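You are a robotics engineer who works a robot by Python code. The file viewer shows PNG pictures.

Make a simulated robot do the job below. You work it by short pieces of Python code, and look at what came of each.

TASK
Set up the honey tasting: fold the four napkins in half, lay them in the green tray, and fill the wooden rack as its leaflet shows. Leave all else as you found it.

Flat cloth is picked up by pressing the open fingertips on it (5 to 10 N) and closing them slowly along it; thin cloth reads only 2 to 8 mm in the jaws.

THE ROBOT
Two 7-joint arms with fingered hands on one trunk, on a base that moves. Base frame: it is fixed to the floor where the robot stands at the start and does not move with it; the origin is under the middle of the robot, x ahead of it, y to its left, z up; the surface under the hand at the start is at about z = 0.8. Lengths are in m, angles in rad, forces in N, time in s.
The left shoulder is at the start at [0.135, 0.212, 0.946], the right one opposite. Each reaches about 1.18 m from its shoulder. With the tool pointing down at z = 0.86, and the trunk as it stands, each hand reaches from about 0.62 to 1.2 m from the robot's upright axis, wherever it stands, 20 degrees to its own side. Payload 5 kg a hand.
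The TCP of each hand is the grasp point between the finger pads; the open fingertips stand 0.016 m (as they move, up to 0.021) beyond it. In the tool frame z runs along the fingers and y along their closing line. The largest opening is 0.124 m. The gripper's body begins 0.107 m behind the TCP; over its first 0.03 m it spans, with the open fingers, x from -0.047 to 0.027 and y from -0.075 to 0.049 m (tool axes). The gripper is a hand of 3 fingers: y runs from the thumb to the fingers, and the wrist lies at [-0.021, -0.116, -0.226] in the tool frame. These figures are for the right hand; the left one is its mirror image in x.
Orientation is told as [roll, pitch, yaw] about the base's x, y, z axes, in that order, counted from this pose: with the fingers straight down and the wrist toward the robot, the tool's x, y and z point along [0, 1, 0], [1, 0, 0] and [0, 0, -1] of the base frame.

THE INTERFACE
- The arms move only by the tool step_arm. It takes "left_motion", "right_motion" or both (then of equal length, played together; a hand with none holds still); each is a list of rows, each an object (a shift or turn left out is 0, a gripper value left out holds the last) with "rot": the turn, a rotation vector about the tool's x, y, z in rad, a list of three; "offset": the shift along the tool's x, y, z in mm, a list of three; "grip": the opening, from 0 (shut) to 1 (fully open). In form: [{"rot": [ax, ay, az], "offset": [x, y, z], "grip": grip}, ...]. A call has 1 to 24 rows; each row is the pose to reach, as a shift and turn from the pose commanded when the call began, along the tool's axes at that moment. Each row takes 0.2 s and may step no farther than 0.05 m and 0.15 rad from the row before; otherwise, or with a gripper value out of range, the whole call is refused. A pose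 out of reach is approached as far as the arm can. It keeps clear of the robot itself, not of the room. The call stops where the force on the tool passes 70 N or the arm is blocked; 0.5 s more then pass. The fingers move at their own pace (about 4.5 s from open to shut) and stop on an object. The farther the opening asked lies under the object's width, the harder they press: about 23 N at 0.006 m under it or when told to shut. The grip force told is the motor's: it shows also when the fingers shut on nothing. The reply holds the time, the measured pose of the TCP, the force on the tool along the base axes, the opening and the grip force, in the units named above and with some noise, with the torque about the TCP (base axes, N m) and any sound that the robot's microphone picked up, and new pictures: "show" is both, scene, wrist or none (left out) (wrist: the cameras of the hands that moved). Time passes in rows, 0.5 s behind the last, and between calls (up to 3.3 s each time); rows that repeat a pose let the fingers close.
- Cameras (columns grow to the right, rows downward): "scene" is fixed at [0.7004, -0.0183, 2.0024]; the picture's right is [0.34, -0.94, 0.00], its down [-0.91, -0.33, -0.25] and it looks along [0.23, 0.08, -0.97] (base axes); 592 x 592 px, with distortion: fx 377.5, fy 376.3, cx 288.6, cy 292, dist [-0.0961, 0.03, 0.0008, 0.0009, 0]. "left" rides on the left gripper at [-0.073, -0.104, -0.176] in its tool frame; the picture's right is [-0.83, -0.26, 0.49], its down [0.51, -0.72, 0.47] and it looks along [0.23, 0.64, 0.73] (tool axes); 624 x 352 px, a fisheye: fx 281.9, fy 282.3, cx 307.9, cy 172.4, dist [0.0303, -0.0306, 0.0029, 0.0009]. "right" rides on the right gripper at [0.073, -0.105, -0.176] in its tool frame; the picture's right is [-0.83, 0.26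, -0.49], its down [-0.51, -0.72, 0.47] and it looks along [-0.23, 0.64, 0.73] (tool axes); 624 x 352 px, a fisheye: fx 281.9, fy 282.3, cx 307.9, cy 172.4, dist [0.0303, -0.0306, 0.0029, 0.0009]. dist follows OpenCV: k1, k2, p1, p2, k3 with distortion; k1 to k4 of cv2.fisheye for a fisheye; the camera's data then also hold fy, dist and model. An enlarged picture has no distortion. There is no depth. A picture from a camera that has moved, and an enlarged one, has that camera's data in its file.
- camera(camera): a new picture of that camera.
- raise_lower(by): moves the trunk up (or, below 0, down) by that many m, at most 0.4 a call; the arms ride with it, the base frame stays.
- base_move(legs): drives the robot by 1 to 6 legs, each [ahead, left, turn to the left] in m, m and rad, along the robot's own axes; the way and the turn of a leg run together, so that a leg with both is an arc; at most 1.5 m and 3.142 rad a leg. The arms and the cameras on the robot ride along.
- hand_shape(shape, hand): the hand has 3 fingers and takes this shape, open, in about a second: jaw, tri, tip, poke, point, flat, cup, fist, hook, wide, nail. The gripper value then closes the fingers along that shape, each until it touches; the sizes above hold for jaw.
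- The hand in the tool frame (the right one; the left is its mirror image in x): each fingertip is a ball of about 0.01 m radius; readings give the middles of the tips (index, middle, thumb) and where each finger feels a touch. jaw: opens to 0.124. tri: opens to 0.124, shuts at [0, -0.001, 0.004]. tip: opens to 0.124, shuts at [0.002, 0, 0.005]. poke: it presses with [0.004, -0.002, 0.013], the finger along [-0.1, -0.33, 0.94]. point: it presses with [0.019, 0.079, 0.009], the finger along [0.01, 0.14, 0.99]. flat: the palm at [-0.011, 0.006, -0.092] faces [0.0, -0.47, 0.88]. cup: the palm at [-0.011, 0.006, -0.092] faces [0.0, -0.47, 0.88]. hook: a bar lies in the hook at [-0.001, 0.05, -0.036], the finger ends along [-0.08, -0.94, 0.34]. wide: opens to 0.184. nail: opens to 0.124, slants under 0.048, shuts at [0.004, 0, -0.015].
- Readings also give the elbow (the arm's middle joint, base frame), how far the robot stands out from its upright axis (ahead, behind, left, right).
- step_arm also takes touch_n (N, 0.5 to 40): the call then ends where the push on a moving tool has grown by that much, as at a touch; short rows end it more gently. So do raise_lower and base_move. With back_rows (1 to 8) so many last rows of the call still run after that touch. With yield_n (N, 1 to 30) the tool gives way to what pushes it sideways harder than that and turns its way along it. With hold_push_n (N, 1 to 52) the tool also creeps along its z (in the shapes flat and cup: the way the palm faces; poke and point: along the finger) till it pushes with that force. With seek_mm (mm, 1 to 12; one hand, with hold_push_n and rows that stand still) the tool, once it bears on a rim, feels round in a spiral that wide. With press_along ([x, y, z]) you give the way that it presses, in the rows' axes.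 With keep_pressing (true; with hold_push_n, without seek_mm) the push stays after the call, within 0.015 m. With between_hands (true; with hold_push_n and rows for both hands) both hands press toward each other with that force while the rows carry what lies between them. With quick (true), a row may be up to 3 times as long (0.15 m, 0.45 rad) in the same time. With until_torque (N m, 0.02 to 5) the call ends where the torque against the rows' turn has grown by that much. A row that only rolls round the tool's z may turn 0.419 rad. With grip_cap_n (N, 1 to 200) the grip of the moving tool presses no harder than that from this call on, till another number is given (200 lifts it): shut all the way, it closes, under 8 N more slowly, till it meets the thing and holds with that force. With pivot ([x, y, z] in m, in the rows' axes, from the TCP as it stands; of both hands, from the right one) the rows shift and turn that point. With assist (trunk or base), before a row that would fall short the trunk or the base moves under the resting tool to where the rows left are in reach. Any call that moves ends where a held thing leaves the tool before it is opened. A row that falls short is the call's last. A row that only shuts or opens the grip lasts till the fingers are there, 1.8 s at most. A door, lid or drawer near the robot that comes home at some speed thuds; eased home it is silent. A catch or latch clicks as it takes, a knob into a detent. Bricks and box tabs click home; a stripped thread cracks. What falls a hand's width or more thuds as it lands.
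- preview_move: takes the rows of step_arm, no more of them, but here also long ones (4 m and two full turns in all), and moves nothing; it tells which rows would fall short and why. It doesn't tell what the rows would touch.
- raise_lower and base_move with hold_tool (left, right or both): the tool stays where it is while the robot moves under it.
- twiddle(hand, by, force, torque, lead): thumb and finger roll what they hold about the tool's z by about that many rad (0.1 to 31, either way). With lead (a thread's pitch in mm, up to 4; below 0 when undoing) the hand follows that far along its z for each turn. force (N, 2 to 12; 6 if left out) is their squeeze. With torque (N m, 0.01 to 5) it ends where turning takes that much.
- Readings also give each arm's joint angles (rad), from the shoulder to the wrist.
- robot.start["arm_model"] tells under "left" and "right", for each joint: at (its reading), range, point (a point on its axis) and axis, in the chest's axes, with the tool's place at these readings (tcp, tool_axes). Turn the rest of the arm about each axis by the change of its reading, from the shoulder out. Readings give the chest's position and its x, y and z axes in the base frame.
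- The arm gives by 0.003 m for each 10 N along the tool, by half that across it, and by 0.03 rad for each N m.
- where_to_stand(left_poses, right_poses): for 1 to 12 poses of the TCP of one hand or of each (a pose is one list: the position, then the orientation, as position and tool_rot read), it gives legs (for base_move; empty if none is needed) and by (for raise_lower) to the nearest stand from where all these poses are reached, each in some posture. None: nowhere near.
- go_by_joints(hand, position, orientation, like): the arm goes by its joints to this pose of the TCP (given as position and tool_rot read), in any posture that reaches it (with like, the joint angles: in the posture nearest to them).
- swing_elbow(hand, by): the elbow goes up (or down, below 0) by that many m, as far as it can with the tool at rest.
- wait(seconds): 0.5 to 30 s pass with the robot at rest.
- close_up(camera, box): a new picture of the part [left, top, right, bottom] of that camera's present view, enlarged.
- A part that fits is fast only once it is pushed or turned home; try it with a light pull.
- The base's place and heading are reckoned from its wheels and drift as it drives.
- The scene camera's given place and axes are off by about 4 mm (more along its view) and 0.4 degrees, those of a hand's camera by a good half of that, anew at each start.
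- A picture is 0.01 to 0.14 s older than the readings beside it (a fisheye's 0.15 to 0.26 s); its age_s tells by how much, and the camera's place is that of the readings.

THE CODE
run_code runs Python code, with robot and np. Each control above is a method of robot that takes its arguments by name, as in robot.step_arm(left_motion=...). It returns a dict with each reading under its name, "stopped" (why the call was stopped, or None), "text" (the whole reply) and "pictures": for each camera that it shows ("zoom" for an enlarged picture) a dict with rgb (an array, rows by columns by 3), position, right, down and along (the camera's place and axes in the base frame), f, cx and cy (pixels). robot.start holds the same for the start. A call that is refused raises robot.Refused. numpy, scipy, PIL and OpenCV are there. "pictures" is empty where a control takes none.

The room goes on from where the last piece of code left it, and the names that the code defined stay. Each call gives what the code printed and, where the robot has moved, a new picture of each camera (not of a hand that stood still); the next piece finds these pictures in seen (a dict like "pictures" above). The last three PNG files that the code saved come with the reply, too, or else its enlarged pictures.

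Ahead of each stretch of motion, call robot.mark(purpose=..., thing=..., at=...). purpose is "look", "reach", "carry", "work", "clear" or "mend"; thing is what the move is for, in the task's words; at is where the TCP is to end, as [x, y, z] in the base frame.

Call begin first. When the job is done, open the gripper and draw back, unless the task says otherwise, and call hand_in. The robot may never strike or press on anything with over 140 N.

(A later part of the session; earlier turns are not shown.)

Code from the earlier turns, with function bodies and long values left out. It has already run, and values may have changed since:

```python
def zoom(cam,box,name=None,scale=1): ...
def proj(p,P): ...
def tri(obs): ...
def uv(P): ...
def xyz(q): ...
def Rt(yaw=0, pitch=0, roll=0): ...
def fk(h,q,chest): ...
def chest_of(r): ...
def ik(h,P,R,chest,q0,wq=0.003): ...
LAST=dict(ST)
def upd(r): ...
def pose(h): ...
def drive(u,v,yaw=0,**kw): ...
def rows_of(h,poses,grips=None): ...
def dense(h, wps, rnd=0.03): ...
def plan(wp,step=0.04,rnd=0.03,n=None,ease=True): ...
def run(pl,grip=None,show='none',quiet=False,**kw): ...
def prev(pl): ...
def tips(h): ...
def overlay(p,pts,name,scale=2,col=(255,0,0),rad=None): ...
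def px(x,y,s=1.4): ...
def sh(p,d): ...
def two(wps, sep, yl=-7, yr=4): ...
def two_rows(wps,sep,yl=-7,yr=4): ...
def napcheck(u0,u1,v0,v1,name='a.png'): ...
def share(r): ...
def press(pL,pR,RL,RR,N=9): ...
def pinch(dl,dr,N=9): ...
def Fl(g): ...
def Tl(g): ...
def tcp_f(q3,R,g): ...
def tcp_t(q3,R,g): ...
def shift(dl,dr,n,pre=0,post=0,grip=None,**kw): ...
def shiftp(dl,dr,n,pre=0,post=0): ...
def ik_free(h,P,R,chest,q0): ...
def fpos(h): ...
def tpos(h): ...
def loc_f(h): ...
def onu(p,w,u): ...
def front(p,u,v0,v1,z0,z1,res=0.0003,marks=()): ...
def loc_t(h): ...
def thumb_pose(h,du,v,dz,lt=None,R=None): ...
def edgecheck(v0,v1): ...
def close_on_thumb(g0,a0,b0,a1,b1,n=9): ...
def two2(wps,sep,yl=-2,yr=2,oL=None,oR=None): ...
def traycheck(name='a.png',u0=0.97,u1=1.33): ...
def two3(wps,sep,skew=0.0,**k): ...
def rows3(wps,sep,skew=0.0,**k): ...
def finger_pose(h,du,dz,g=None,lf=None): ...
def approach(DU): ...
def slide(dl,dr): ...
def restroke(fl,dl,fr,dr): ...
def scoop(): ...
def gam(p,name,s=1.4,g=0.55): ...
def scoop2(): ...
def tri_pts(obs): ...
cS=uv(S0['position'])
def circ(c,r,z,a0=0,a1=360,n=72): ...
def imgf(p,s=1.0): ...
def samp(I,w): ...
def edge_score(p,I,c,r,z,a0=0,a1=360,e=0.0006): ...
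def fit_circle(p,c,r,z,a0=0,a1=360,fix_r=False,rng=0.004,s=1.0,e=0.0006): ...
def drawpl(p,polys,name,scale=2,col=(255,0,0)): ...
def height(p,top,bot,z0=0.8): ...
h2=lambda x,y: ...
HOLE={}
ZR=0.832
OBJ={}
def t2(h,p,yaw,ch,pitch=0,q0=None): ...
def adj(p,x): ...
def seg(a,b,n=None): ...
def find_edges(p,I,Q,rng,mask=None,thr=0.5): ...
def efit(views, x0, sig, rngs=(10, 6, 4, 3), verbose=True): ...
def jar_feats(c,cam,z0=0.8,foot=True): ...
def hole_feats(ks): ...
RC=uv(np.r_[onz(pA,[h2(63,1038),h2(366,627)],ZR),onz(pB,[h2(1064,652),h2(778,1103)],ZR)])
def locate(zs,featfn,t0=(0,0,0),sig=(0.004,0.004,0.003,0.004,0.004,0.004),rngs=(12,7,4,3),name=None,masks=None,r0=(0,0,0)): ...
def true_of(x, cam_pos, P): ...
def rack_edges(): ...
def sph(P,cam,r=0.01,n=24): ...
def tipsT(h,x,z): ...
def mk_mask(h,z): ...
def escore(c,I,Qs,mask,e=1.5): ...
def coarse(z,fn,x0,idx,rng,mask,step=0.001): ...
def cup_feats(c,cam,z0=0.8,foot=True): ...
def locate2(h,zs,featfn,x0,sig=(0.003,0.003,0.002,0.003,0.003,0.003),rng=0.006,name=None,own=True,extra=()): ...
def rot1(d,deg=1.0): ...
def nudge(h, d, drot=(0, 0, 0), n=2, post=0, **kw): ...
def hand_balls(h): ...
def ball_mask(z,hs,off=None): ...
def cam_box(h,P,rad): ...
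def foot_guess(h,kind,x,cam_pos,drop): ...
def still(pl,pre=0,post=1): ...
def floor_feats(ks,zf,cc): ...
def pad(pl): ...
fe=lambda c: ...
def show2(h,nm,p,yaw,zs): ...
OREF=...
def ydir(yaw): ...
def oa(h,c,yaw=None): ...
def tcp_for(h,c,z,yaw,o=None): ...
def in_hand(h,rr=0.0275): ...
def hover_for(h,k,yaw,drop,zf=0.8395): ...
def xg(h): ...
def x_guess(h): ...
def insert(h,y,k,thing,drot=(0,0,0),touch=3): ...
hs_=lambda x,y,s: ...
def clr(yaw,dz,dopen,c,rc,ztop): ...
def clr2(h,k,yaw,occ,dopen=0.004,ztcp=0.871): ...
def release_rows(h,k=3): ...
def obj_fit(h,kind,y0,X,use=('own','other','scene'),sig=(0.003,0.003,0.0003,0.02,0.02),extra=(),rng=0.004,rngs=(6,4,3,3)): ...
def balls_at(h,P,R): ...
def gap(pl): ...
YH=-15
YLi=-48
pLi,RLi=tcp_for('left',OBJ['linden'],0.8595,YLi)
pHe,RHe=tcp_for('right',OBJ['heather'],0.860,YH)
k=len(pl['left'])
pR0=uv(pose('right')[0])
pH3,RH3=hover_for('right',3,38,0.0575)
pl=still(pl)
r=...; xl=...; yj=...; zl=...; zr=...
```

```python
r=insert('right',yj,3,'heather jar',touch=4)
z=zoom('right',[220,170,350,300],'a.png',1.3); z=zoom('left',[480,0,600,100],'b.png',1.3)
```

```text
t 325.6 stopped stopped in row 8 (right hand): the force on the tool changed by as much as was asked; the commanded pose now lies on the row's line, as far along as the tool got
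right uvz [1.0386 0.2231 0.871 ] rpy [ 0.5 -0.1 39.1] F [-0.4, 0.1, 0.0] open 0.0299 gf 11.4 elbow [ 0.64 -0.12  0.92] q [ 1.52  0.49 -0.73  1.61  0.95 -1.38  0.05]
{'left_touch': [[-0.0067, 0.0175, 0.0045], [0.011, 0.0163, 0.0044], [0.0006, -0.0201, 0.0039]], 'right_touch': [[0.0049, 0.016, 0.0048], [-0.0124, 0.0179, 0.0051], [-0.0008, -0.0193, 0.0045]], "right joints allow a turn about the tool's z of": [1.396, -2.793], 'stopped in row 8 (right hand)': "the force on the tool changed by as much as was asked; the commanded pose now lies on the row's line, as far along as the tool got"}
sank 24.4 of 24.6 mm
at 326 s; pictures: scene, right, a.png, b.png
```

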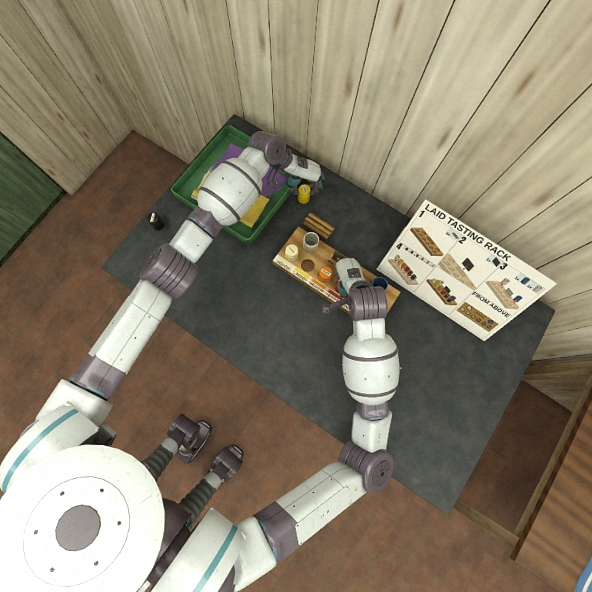

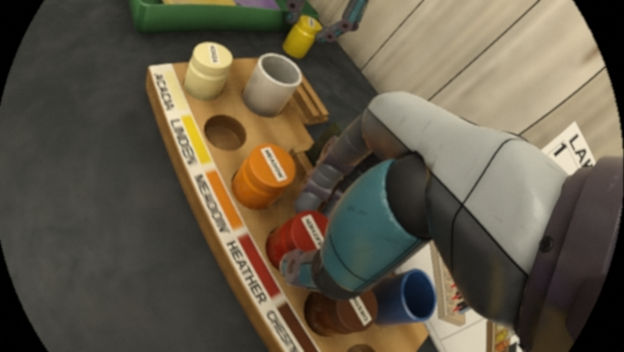

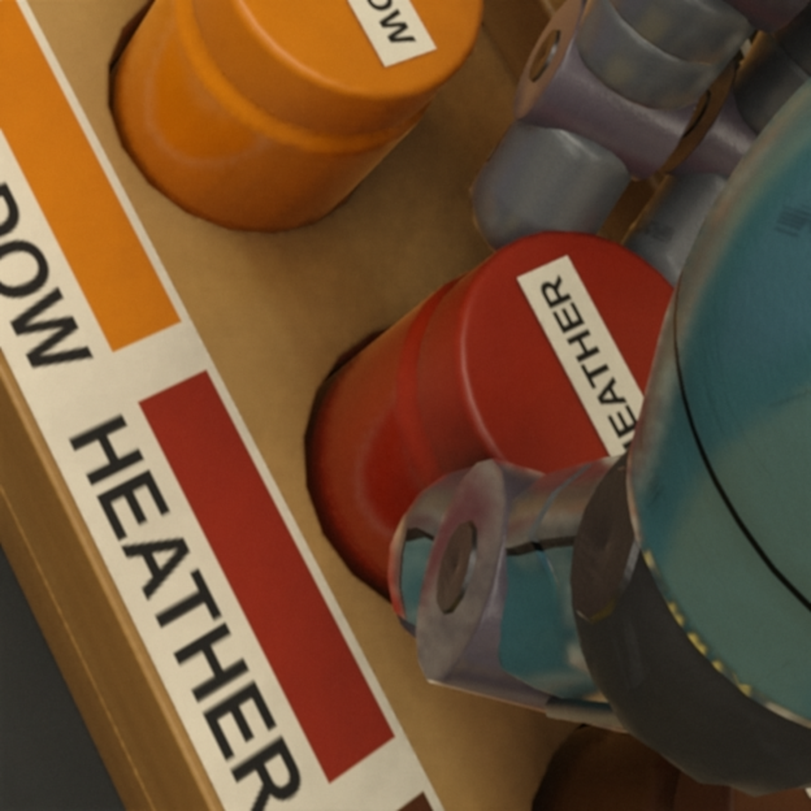

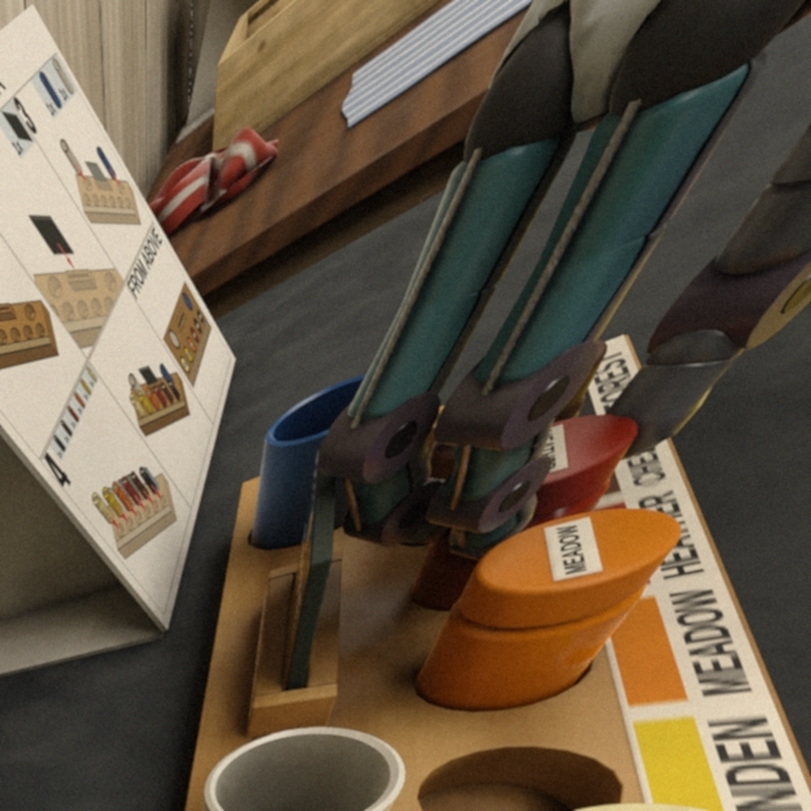

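```python
OREF['left'].append(((1.034,0.337),-27,(0.0097,0.0068,0.002)))
pL0=uv(pose('left')[0]); pR0=uv(pose('right')[0]); PR,RR0=pose('right')
pH1,RH1=hover_for('left',1,-27,0.0572)
a=plan({'left':[(pL0+[-0.002,0,0.05],None),(pL0+[-0.045,-0.03,0.1],Rt(-42,0)),(pH1+[0.012,0.01,0.064],RH1),(pH1+[0,0,0.03],RH1),(pH1,RH1)]},step=0.03,rnd=0.02)['left']
b=plan({'right':[(pR0+[-0.002,0,0.04],None),(pR0+[-0.02,-0.04,0.075],Rt(32,0)),([0.93,-0.16,0.99],Rt(10,-5))]},step=0.04,rnd=0.02)['right']
b=[(PR,RR0),(PR+xyz([-0.0005,0,0.0005]),RR0),(PR+xyz([-0.001,0,0.003]),RR0)]+b
pl=still(pad({'left':a,'right':b})); n=len(pl['left']); print(n,len(a),len(b))
g=gap(pl); r=prev(pl)
if 'every row is in reach' in r['text'] and g>0.04:
    robot.mark(purpose='carry',thing='linden jar',at=[float(q) for q in xyz(pH1)])
    r=run(pl,grip={'left':None,'right':[0.315]*7+[0.6]*(n-7)})
    zl=zoom('left',[260,60,520,352])
    xl=locate2('left',zl,lambda c:hole_feats([5])+[seg(RC[3],RC[0]),seg(RC[2],RC[3]),seg(RC[0],RC[0]+[0.05,0,0]),seg(RC[1]+[0,-0.12,0],RC[1]+[0,-0.16,0])],x_guess('left'),name='a.png')
    zr=zoom('right',[30,0,260,200])
    xr=locate2('right',zr,lambda c:hole_feats([5])+[seg(RC[3],RC[0]),seg(RC[2],RC[3])]+cup_feats(HOLE['R'],c,0.8148,False),x_guess('right'),name='b.png')
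    y0=foot_guess('left','jar',xl,zl['position'],0.0572); print(y0)
    yj=obj_fit('left','jar',y0,{'left':xl,'right':xr},use=('own','scene'),extra=hole_feats([1]),sig=(0.003,0.003,0.0003,0.02,0.02))
    print('to go mm',np.round((np.r_[HOLE[1][:2],ZR]-yj[:3])*1000,1))
```

```text
18 16 17
gap between arms [0.25 0.25 0.25 0.23 0.22 0.22 0.22 0.24 0.25 0.27 0.28 0.29 0.31 0.34 0.37 0.39 0.4  0.4 ]
every row is in reach
left fingertips at the last pose, as now bent (base frame): [[1.105, 0.034, 0.894], [1.12, 0.053, 0.894], [1.071, 0.075, 0.895]]
right fingertips at the last pose, as now bent (base frame): [[0.879, -0.392, 0.988], [0.878, -0.416, 0.988], [0.827, -0.394, 0.984]]
t 329.6 stopped None
left uvz [1.0391 0.3417 0.898 ] rpy [  0.   -0.3 -26.1] F [0.0, -0.2, -1.0] open 0.0299 gf 12.1 elbow [0.66 0.68 0.92] q [ 1.54  0.42 -0.73  1.66  0.76 -1.48  0.33]
right uvz [ 0.9297 -0.1594  0.9909] rpy [-0.1 -5.  10.1] F [-0.3, -0.2, -0.1] open 0.0748 gf 0.1 elbow [ 0.43 -0.34  1.  ] q [ 1.22  1.13 -0.26  1.88  1.14 -1.36  0.24]
{'left_touch': [[-0.0056, 0.0183, 0.0062], [0.0117, 0.0171, 0.0065], [0.0019, -0.0195, 0.0044]], "left joints allow a turn about the tool's z of": [3.142, -2.793], "right joints allow a turn about the tool's z of": [2.618, -3.142]}
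n 273 median px 0.06 inl 0.99
left dt [-8.7 -7.5 -1.5] dr [ 0.16  0.48 -0.32] arm-scene at tcp [10.1  7.7  2.5]
n 440 median px 0.14 inl 0.88
right dt [-6.7 -8.2 -0.7] dr [ 0.36  0.23 -0.98] arm-scene at tcp [8.3 9.4 1.6]
[1.0306 0.3347 0.8383 0.     0.    ]
n 154 median px 0.63 inl 0.59
foot mm [1032.6  336.3  837.6] lean deg [ 1.1 -0.4]
to go mm [ 1.6  1.1 -5.6]
at 330 s; pictures: scene, right, left, a.png, b.png, c.png
```

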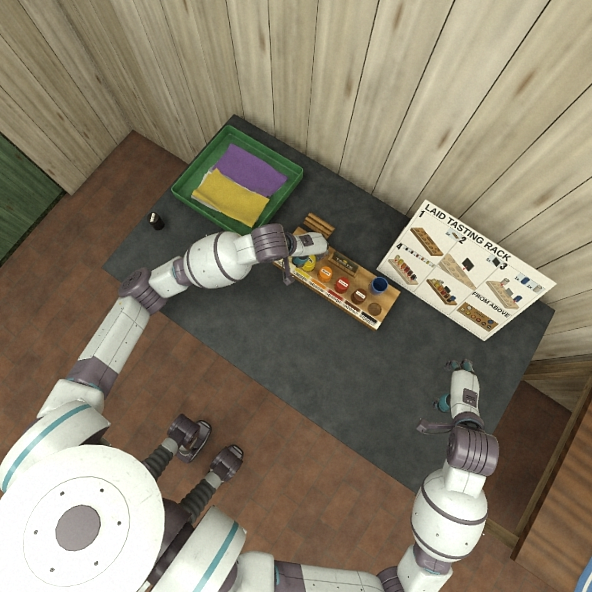

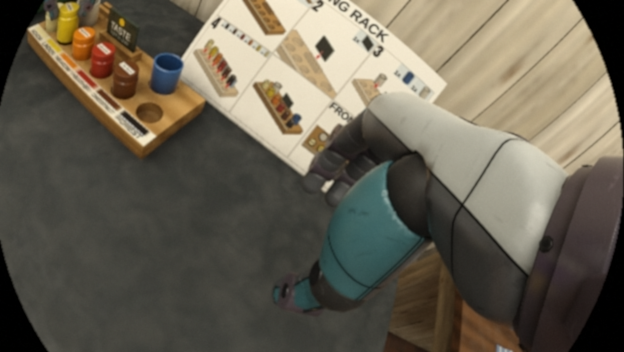

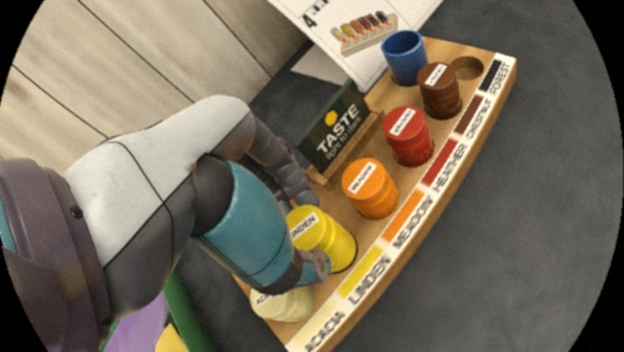

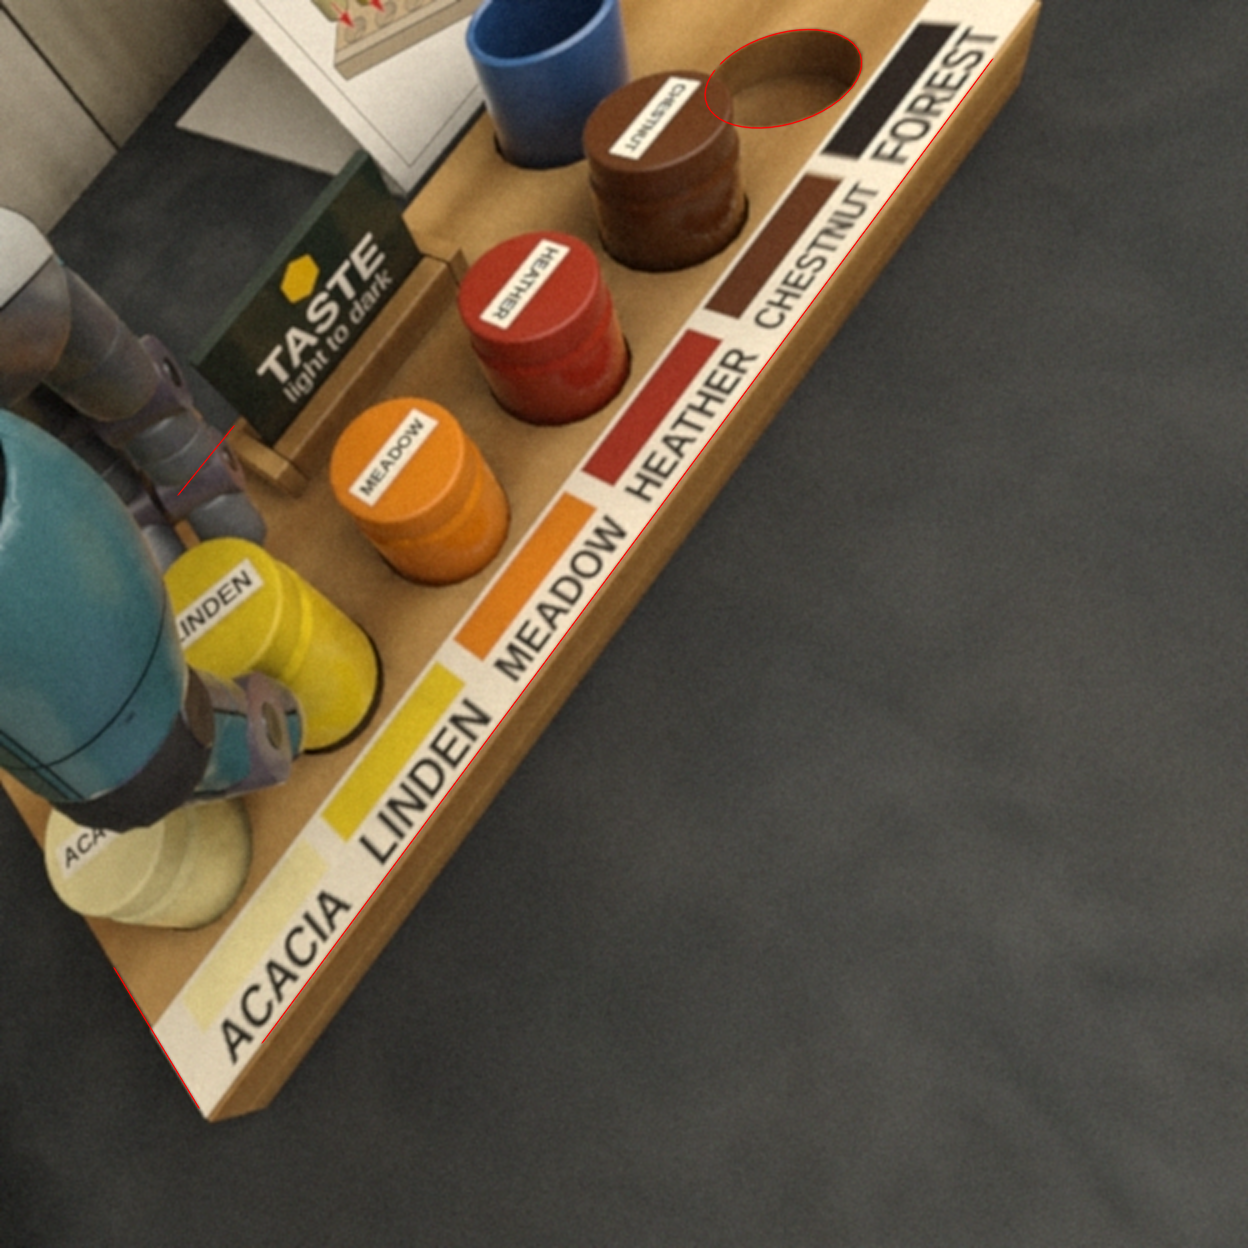

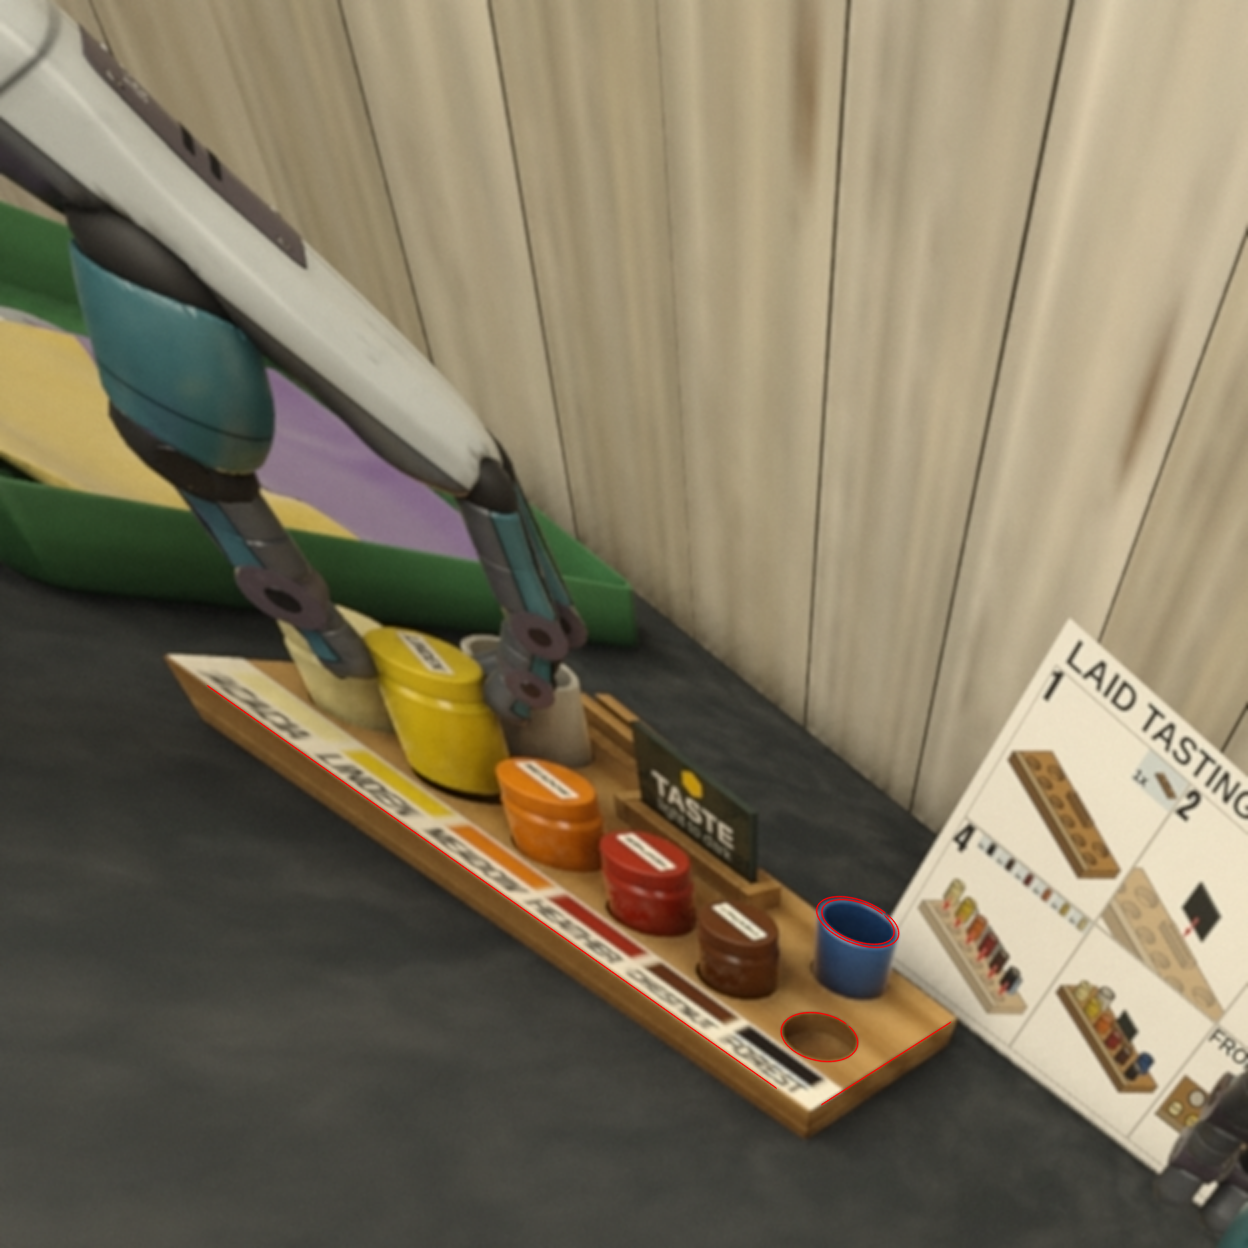

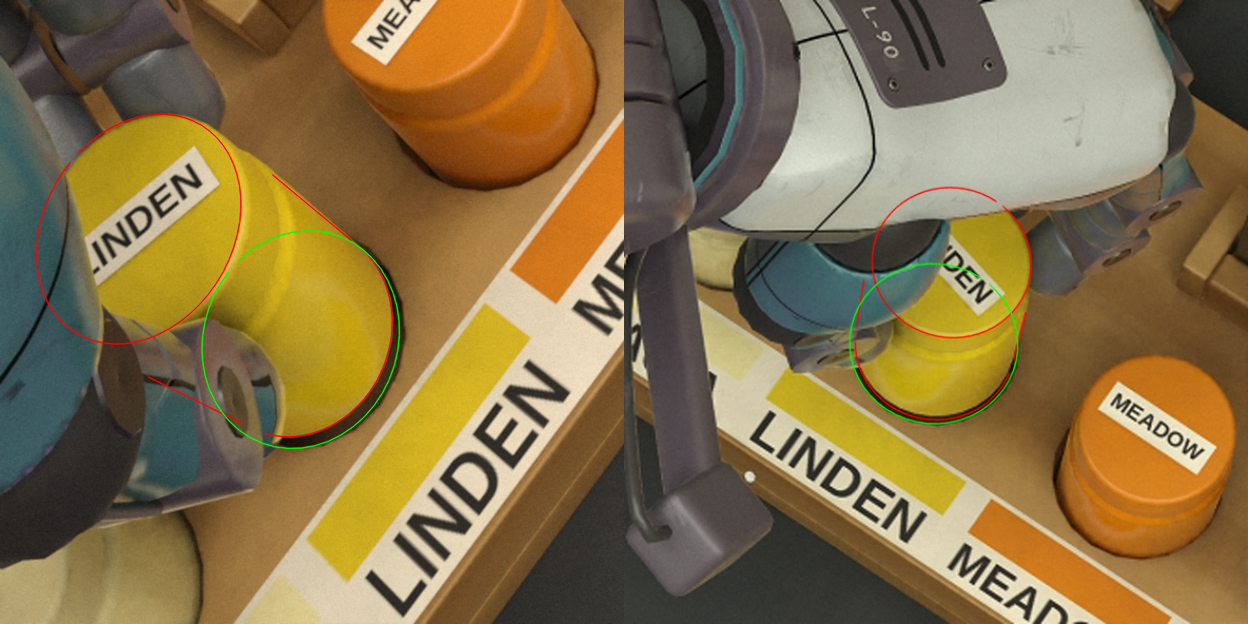

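```python
def tie(h,x,k,name=None):
    z=zoom(h,cam_box(h,xyz(np.r_[HOLE[k][:2],0.85]),0.052)); m=mk_mask(h,z); I=imgf(z,1.0)
    cam=uv(z['position'])+x[:3]; az=np.degrees(np.arctan2(cam[1]-HOLE[k][1],cam[0]-HOLE[k][0])); best=(-9,None)
    for a in np.arange(-0.003,0.00301,0.0002):
        for b in np.arange(-0.003,0.00301,0.0002):
            xx=x+[a,b,0,0,0,0]; c=adj(z,xx)
            wi=proj(c,xyz(circ(HOLE[k],HOLE[k][2]-0.0005,ZR,az-75,az+75,50))); wo=proj(c,xyz(circ(HOLE[k],HOLE[k][2]+0.0003,ZR,az-75,az+75,50)))
            ok=m(c,wi)&m(c,wo); s=np.mean((samp(I,wo[ok])-samp(I,wi[ok])).sum(1))
            if s>best[0]: best=(s,xx,a,b)
    print('tie shift mm',round(best[2]*1000,1),round(best[3]*1000,1),'score %.1f'%best[0]); return best[1]
xl2=tie('left',xl,1)
yj=obj_fit('left','jar',yj,{'left':xl2,'right':xr},extra=hole_feats([1]),sig=(0.003,0.003,0.0006,0.02,0.02))
print('to go mm',np.round((np.r_[HOLE[1][:2],ZR]-yj[:3])*1000,1))
```

```text
tie shift mm 0.8 0.8 score 32.1
n 259 median px 0.32 inl 0.78
foot mm [1033.2  337.   837.9] lean deg [ 1.2 -1.2]
to go mm [ 0.9  0.4 -5.9]
at 330 s; pictures: c.png
```

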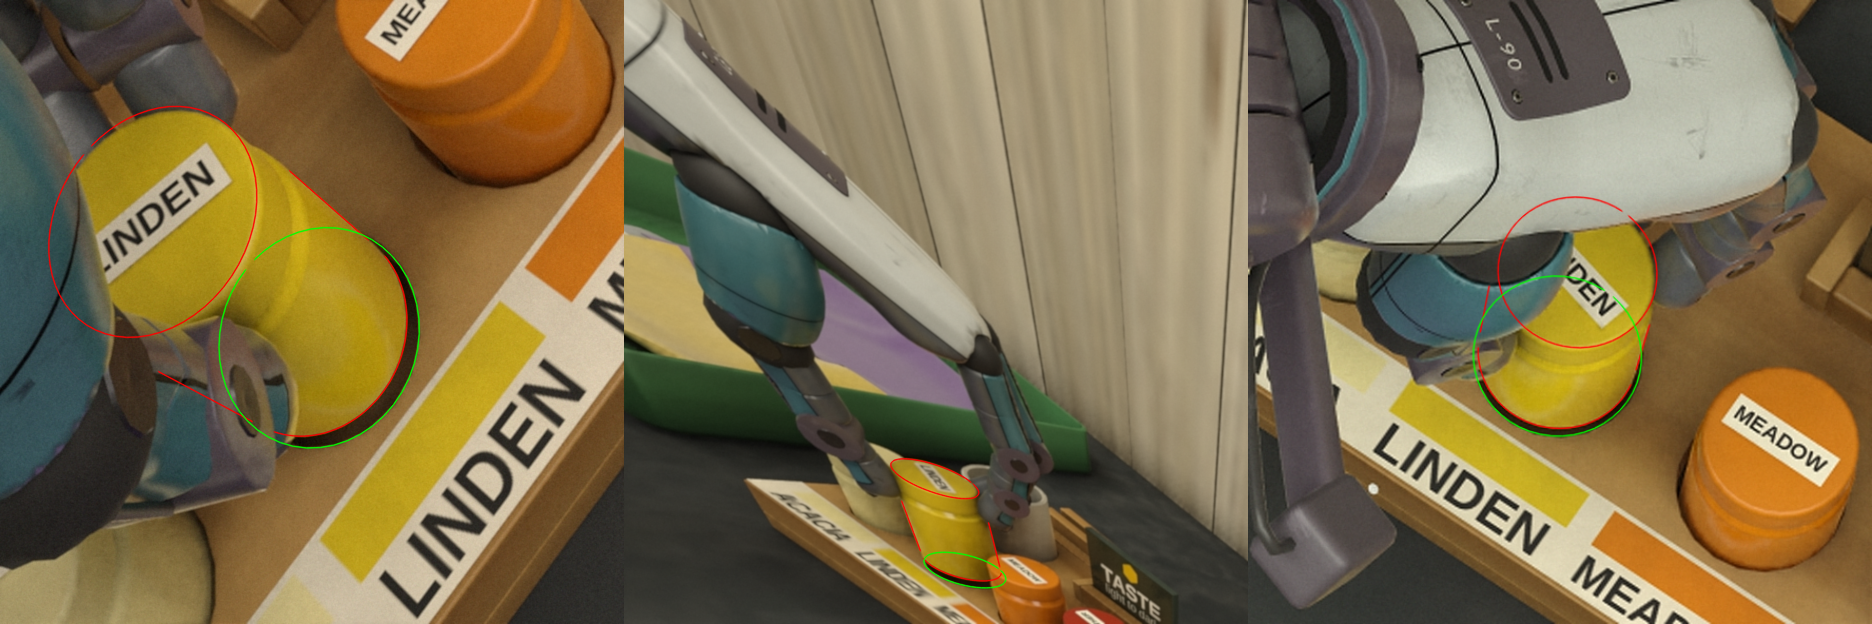

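```python
r=insert('left',yj,1,'linden jar',touch=4)
z=zoom('left',[250,150,400,320],'a.png',1.3)
```

```text
t 331.8 stopped stopped in row 8 (left hand): the force on the tool changed by as much as was asked; the commanded pose now lies on the row's line, as far along as the tool got
left uvz [1.04   0.3429 0.873 ] rpy [  0.   -0.3 -26.1] F [0.1, 0.2, 0.4] open 0.0299 gf 11.4 elbow [0.65 0.69 0.91] q [ 1.52  0.43 -0.75  1.65  0.75 -1.44  0.33]
{'left_touch': [[-0.0064, 0.0182, 0.0052], [0.0112, 0.0172, 0.0058], [0.0021, -0.02, 0.0048]], "left joints allow a turn about the tool's z of": [3.142, -2.793], 'stopped in row 8 (left hand)': "the force on the tool changed by as much as was asked; the commanded pose now lies on the row's line, as far along as the tool got"}
sank 25.0 of 23.9 mm
at 332 s; pictures: scene, left, a.png
```

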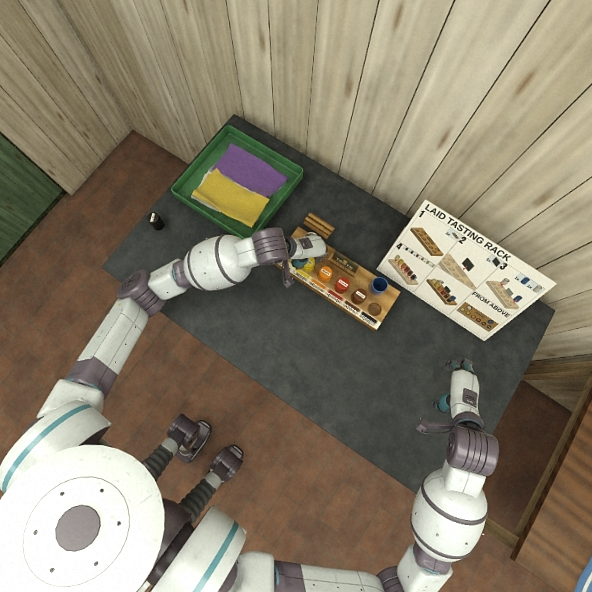

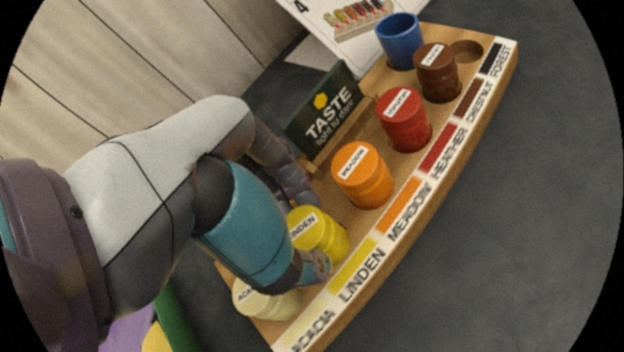

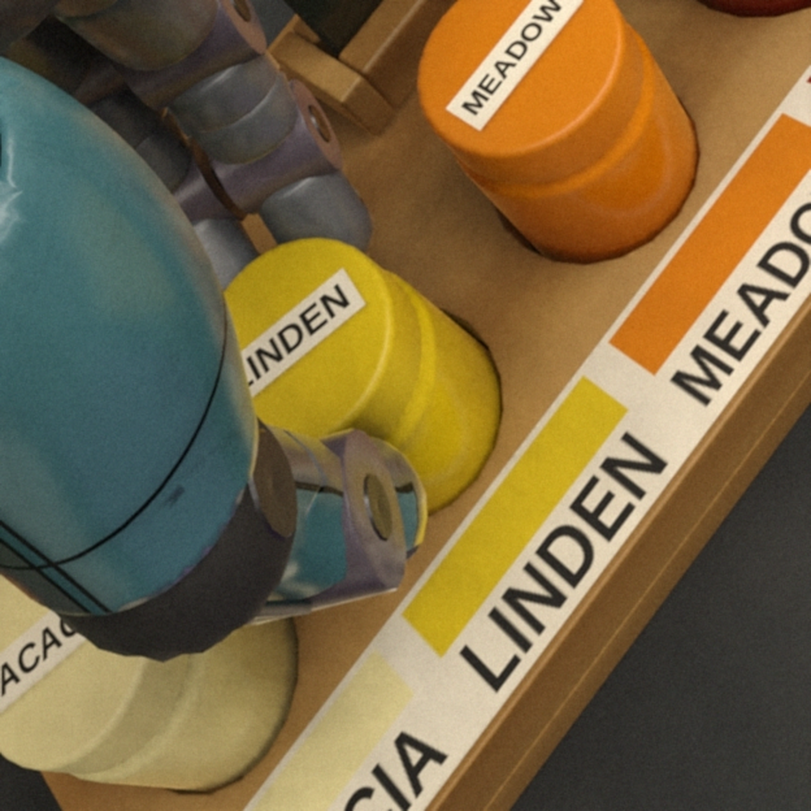

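```python
pL0=uv(pose('left')[0])
for yw_,yp in((-88,-28),(-80,-28),(-72,-28),(62,-52)):
    p_,R_=tcp_for('left',OBJ['forest'],0.8595,yw_); q_,Rq=tcp_for('left',HOLE[5],0.873,yp)
    pl=plan({'left':[(pL0+[0,0,0.06],None),(p_+[0.02,-0.05,0.07],R_),(p_+[0,0,0.04],R_),(p_,R_),(p_+[0,0,0.06],R_),(q_+[-0.05,0.1,0.08],Rq),(q_+[0,0,0.05],Rq),(q_,Rq)]},step=0.04,rnd=0.005,n=24,ease=False)
    r=robot.preview_move(left_motion=rows_of('left',pl['left'])); print(yw_,r['text'].split('\n')[0][:200])
    show2('left','forest',OBJ['forest']+[-0.003,-0.009],yw_,(0.86,0.92)); show2('left','5',HOLE[5]+[0.008,-0.008,0],yp,(0.87,0.94))
print([ (y,round(clr2('left',5,y,['R',4]),1)) for y in range(-58,-20,3)])
```

```text
-88 every row is in reach
 left    forest yaw  -88 e0.000 m0.03 q[ 1.2  0.9 -0.1  1.3  1.5 -2.  -1.4] el[0.49 0.88 0.93] | e0.000 m0.00 q[ 1.3  0.9 -0.1  1.3  1.6 -2.  -1.3] el[0.49 0.89 0.96]
 left         5 yaw  -28 e0.000 m0.43 q[ 1.7  0.  -1.   1.3  0.6 -1.4  0.5] el[0.71 0.5  0.95] | e0.000 m0.42 q[ 1.7  0.  -0.9  1.3  0.6 -1.5  0.5] el[0.72 0.49 0.98]
-80 every row is in reach
 left    forest yaw  -80 e0.000 m0.09 q[ 1.2  0.9 -0.   1.4  1.5 -1.9 -1.3] el[0.47 0.88 0.92] | e0.000 m0.02 q[ 1.3  0.9 -0.   1.4  1.5 -2.  -1.2] el[0.49 0.88 0.94]
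 left         5 yaw  -28 e0.000 m0.43 q[ 1.7  0.  -1.   1.3  0.6 -1.4  0.5] el[0.71 0.5  0.95] | e0.000 m0.42 q[ 1.7  0.  -0.9  1.3  0.6 -1.5  0.5] el[0.72 0.49 0.98]
-72 every row is in reach
 left    forest yaw  -72 e0.000 m0.16 q[ 1.1  0.9  0.   1.4  1.5 -1.9 -1.2] el[0.46 0.88 0.91] | e0.000 m0.08 q[ 1.2  0.9  0.   1.4  1.5 -1.9 -1.1] el[0.48 0.88 0.93]
 left         5 yaw  -28 e0.000 m0.43 q[ 1.7  0.  -1.   1.3  0.6 -1.4  0.5] el[0.71 0.5  0.95] | e0.000 m0.42 q[ 1.7  0.  -0.9  1.3  0.6 -1.5  0.5] el[0.72 0.49 0.98]
62 every row is in reach
 left    forest yaw   62 e0.000 m0.17 q[ 1.   1.1 -0.3  1.9  0.5 -1.8  1.4] el[0.41 0.92 0.95] | e0.000 m0.08 q[ 1.1  1.1 -0.3  1.9  0.6 -1.9  1.3] el[0.43 0.93 0.97]
 left         5 yaw  -52 e0.000 m0.44 q[ 1.7  0.  -0.9  1.3  0.8 -1.3  0. ] el[0.71 0.5  0.95] | e0.000 m0.42 q[ 1.7  0.  -0.8  1.3  0.9 -1.4  0. ] el[0.72 0.49 0.98]
[(-58, np.float64(4.0)), (-55, np.float64(5.7)), (-52, np.float64(7.6)), (-49, np.float64(9.4)), (-46, np.float64(11.4)), (-43, np.float64(13.3)), (-40, np.float64(12.8)), (-37, np.float64(11.0)), (-34, np.float64(9.3)), (-31, np.float64(7.4)), (-28, np.float64(5.6)), (-25, np.float64(3.9)), (-22, np.float64(2.3))]
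at 332 s; pictures: scene
```

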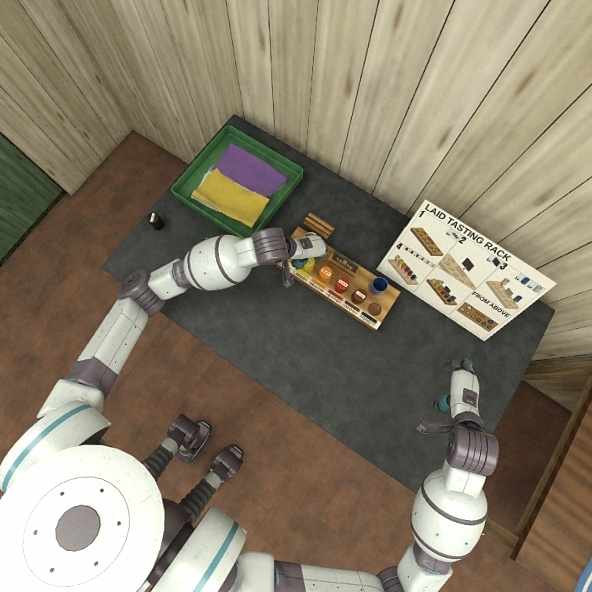

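```python
YF=-80
oF=np.array([0.002,0.001,0.001])
pF_,RF=tcp_for('left',OBJ['forest'],0.903,YF,o=oF)
PL,RL0=pose('left')
a=plan({'left':[(pL0+[-0.001,0,0.04],None),(pL0+[-0.02,0.05,0.068],Rt(-32,0)),(pF_+[0.012,-0.04,0.028],RF),(pF_,RF)]},step=0.042,rnd=0.02)['left']
a=[(PL,RL0),(PL+[0,0,0.0005],RL0),(PL+xyz([-0.0005,0,0.003]),RL0)]+a
pl=still({'left':a}); n=len(pl['left']); print(n); r=prev(pl)
if 'every row is in reach' in r['text']:
    robot.mark(purpose='reach',thing='forest jar',at=[float(q) for q in xyz(pF_)])
    r=run(pl,grip=[0.32]*7+[0.47]*(n-7))
```

```text
22
every row is in reach
left fingertips at the last pose, as now bent (base frame): [[1.052, 0.573, 0.901], [1.075, 0.573, 0.901], [1.065, 0.625, 0.903]]
t 337.2 stopped None
left uvz [0.8677 0.8556 0.9053] rpy [ -0.1   0.  -78.9] F [0.0, -0.1, 0.2] open 0.0554 gf 0.0 elbow [0.45 0.93 0.99] q [ 1.26  1.08 -0.28  1.39  1.74 -1.76 -1.23]
{"left joints allow a turn about the tool's z of": [1.745, -2.793]}
at 337 s; pictures: scene, left
```

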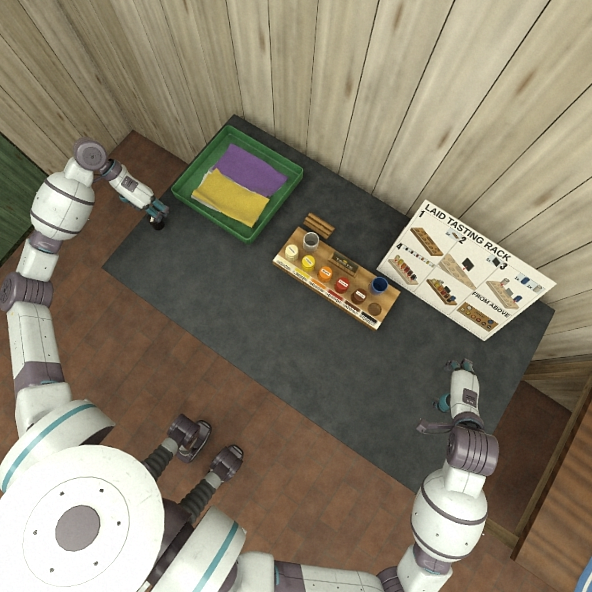

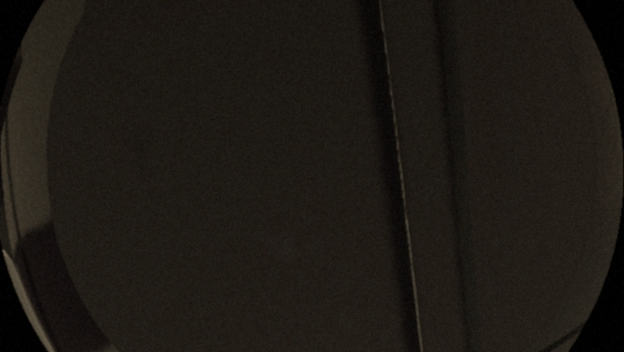

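```python
def camfore(P,R,E):
    C=P+R@np.array([-0.073,-0.104,-0.176]); W=P+R@np.array([0.021,-0.116,-0.226]); a=(E-W)/np.linalg.norm(E-W)
    s=(C-W)@a; return round(s,3),round(np.linalg.norm(C-W-s*a),3)
P,R=pose('left'); print('now',camfore(P,R,np.array(LAST['left_elbow'])))
q0=np.array(LAST['left_joint angles'])
for yw_ in(-80,-72,-65,-58,-50,-40):
    p_,R_=tcp_for('left',OBJ['forest'],0.8595,yw_,o=oF); q,e,er=ik('left',xyz(p_),R_,chest_of(LAST),q0); E=fk('left',q,chest_of(LAST))[2][3]
    print(yw_,np.round(q,2),camfore(xyz(p_),R_,E))
p=zoom('scene',[25,130,185,290],'a.png',2)
p2=zoom('scene',[125,185,185,245]); TL=uv(tips('left'))-oF; drawpl(p2,[sph(q,cS) for q in TL]+jar_feats(OBJ['forest'],cS),'b.png');
```

```text
now (np.float64(0.104), np.float64(0.027))
-80 [ 1.2   1.07 -0.28  1.38  1.72 -1.71 -1.28] (np.float64(0.102), np.float64(0.032))
-72 [ 1.13  1.1  -0.24  1.43  1.72 -1.62 -1.16] (np.float64(0.098), np.float64(0.043))
-65 [ 1.08  1.12 -0.2   1.48  1.7  -1.54 -1.04] (np.float64(0.093), np.float64(0.054))
-58 [ 1.01  1.14 -0.16  1.52  1.67 -1.46 -0.93] (np.float64(0.085), np.float64(0.065))
-50 [ 0.94  1.14 -0.09  1.58  1.62 -1.4  -0.78] (np.float64(0.076), np.float64(0.076))
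-40 [ 0.86  1.1   0.02  1.65  1.49 -1.37 -0.59] (np.float64(0.064), np.float64(0.086))
at 337 s; pictures: a.png, b.png
```

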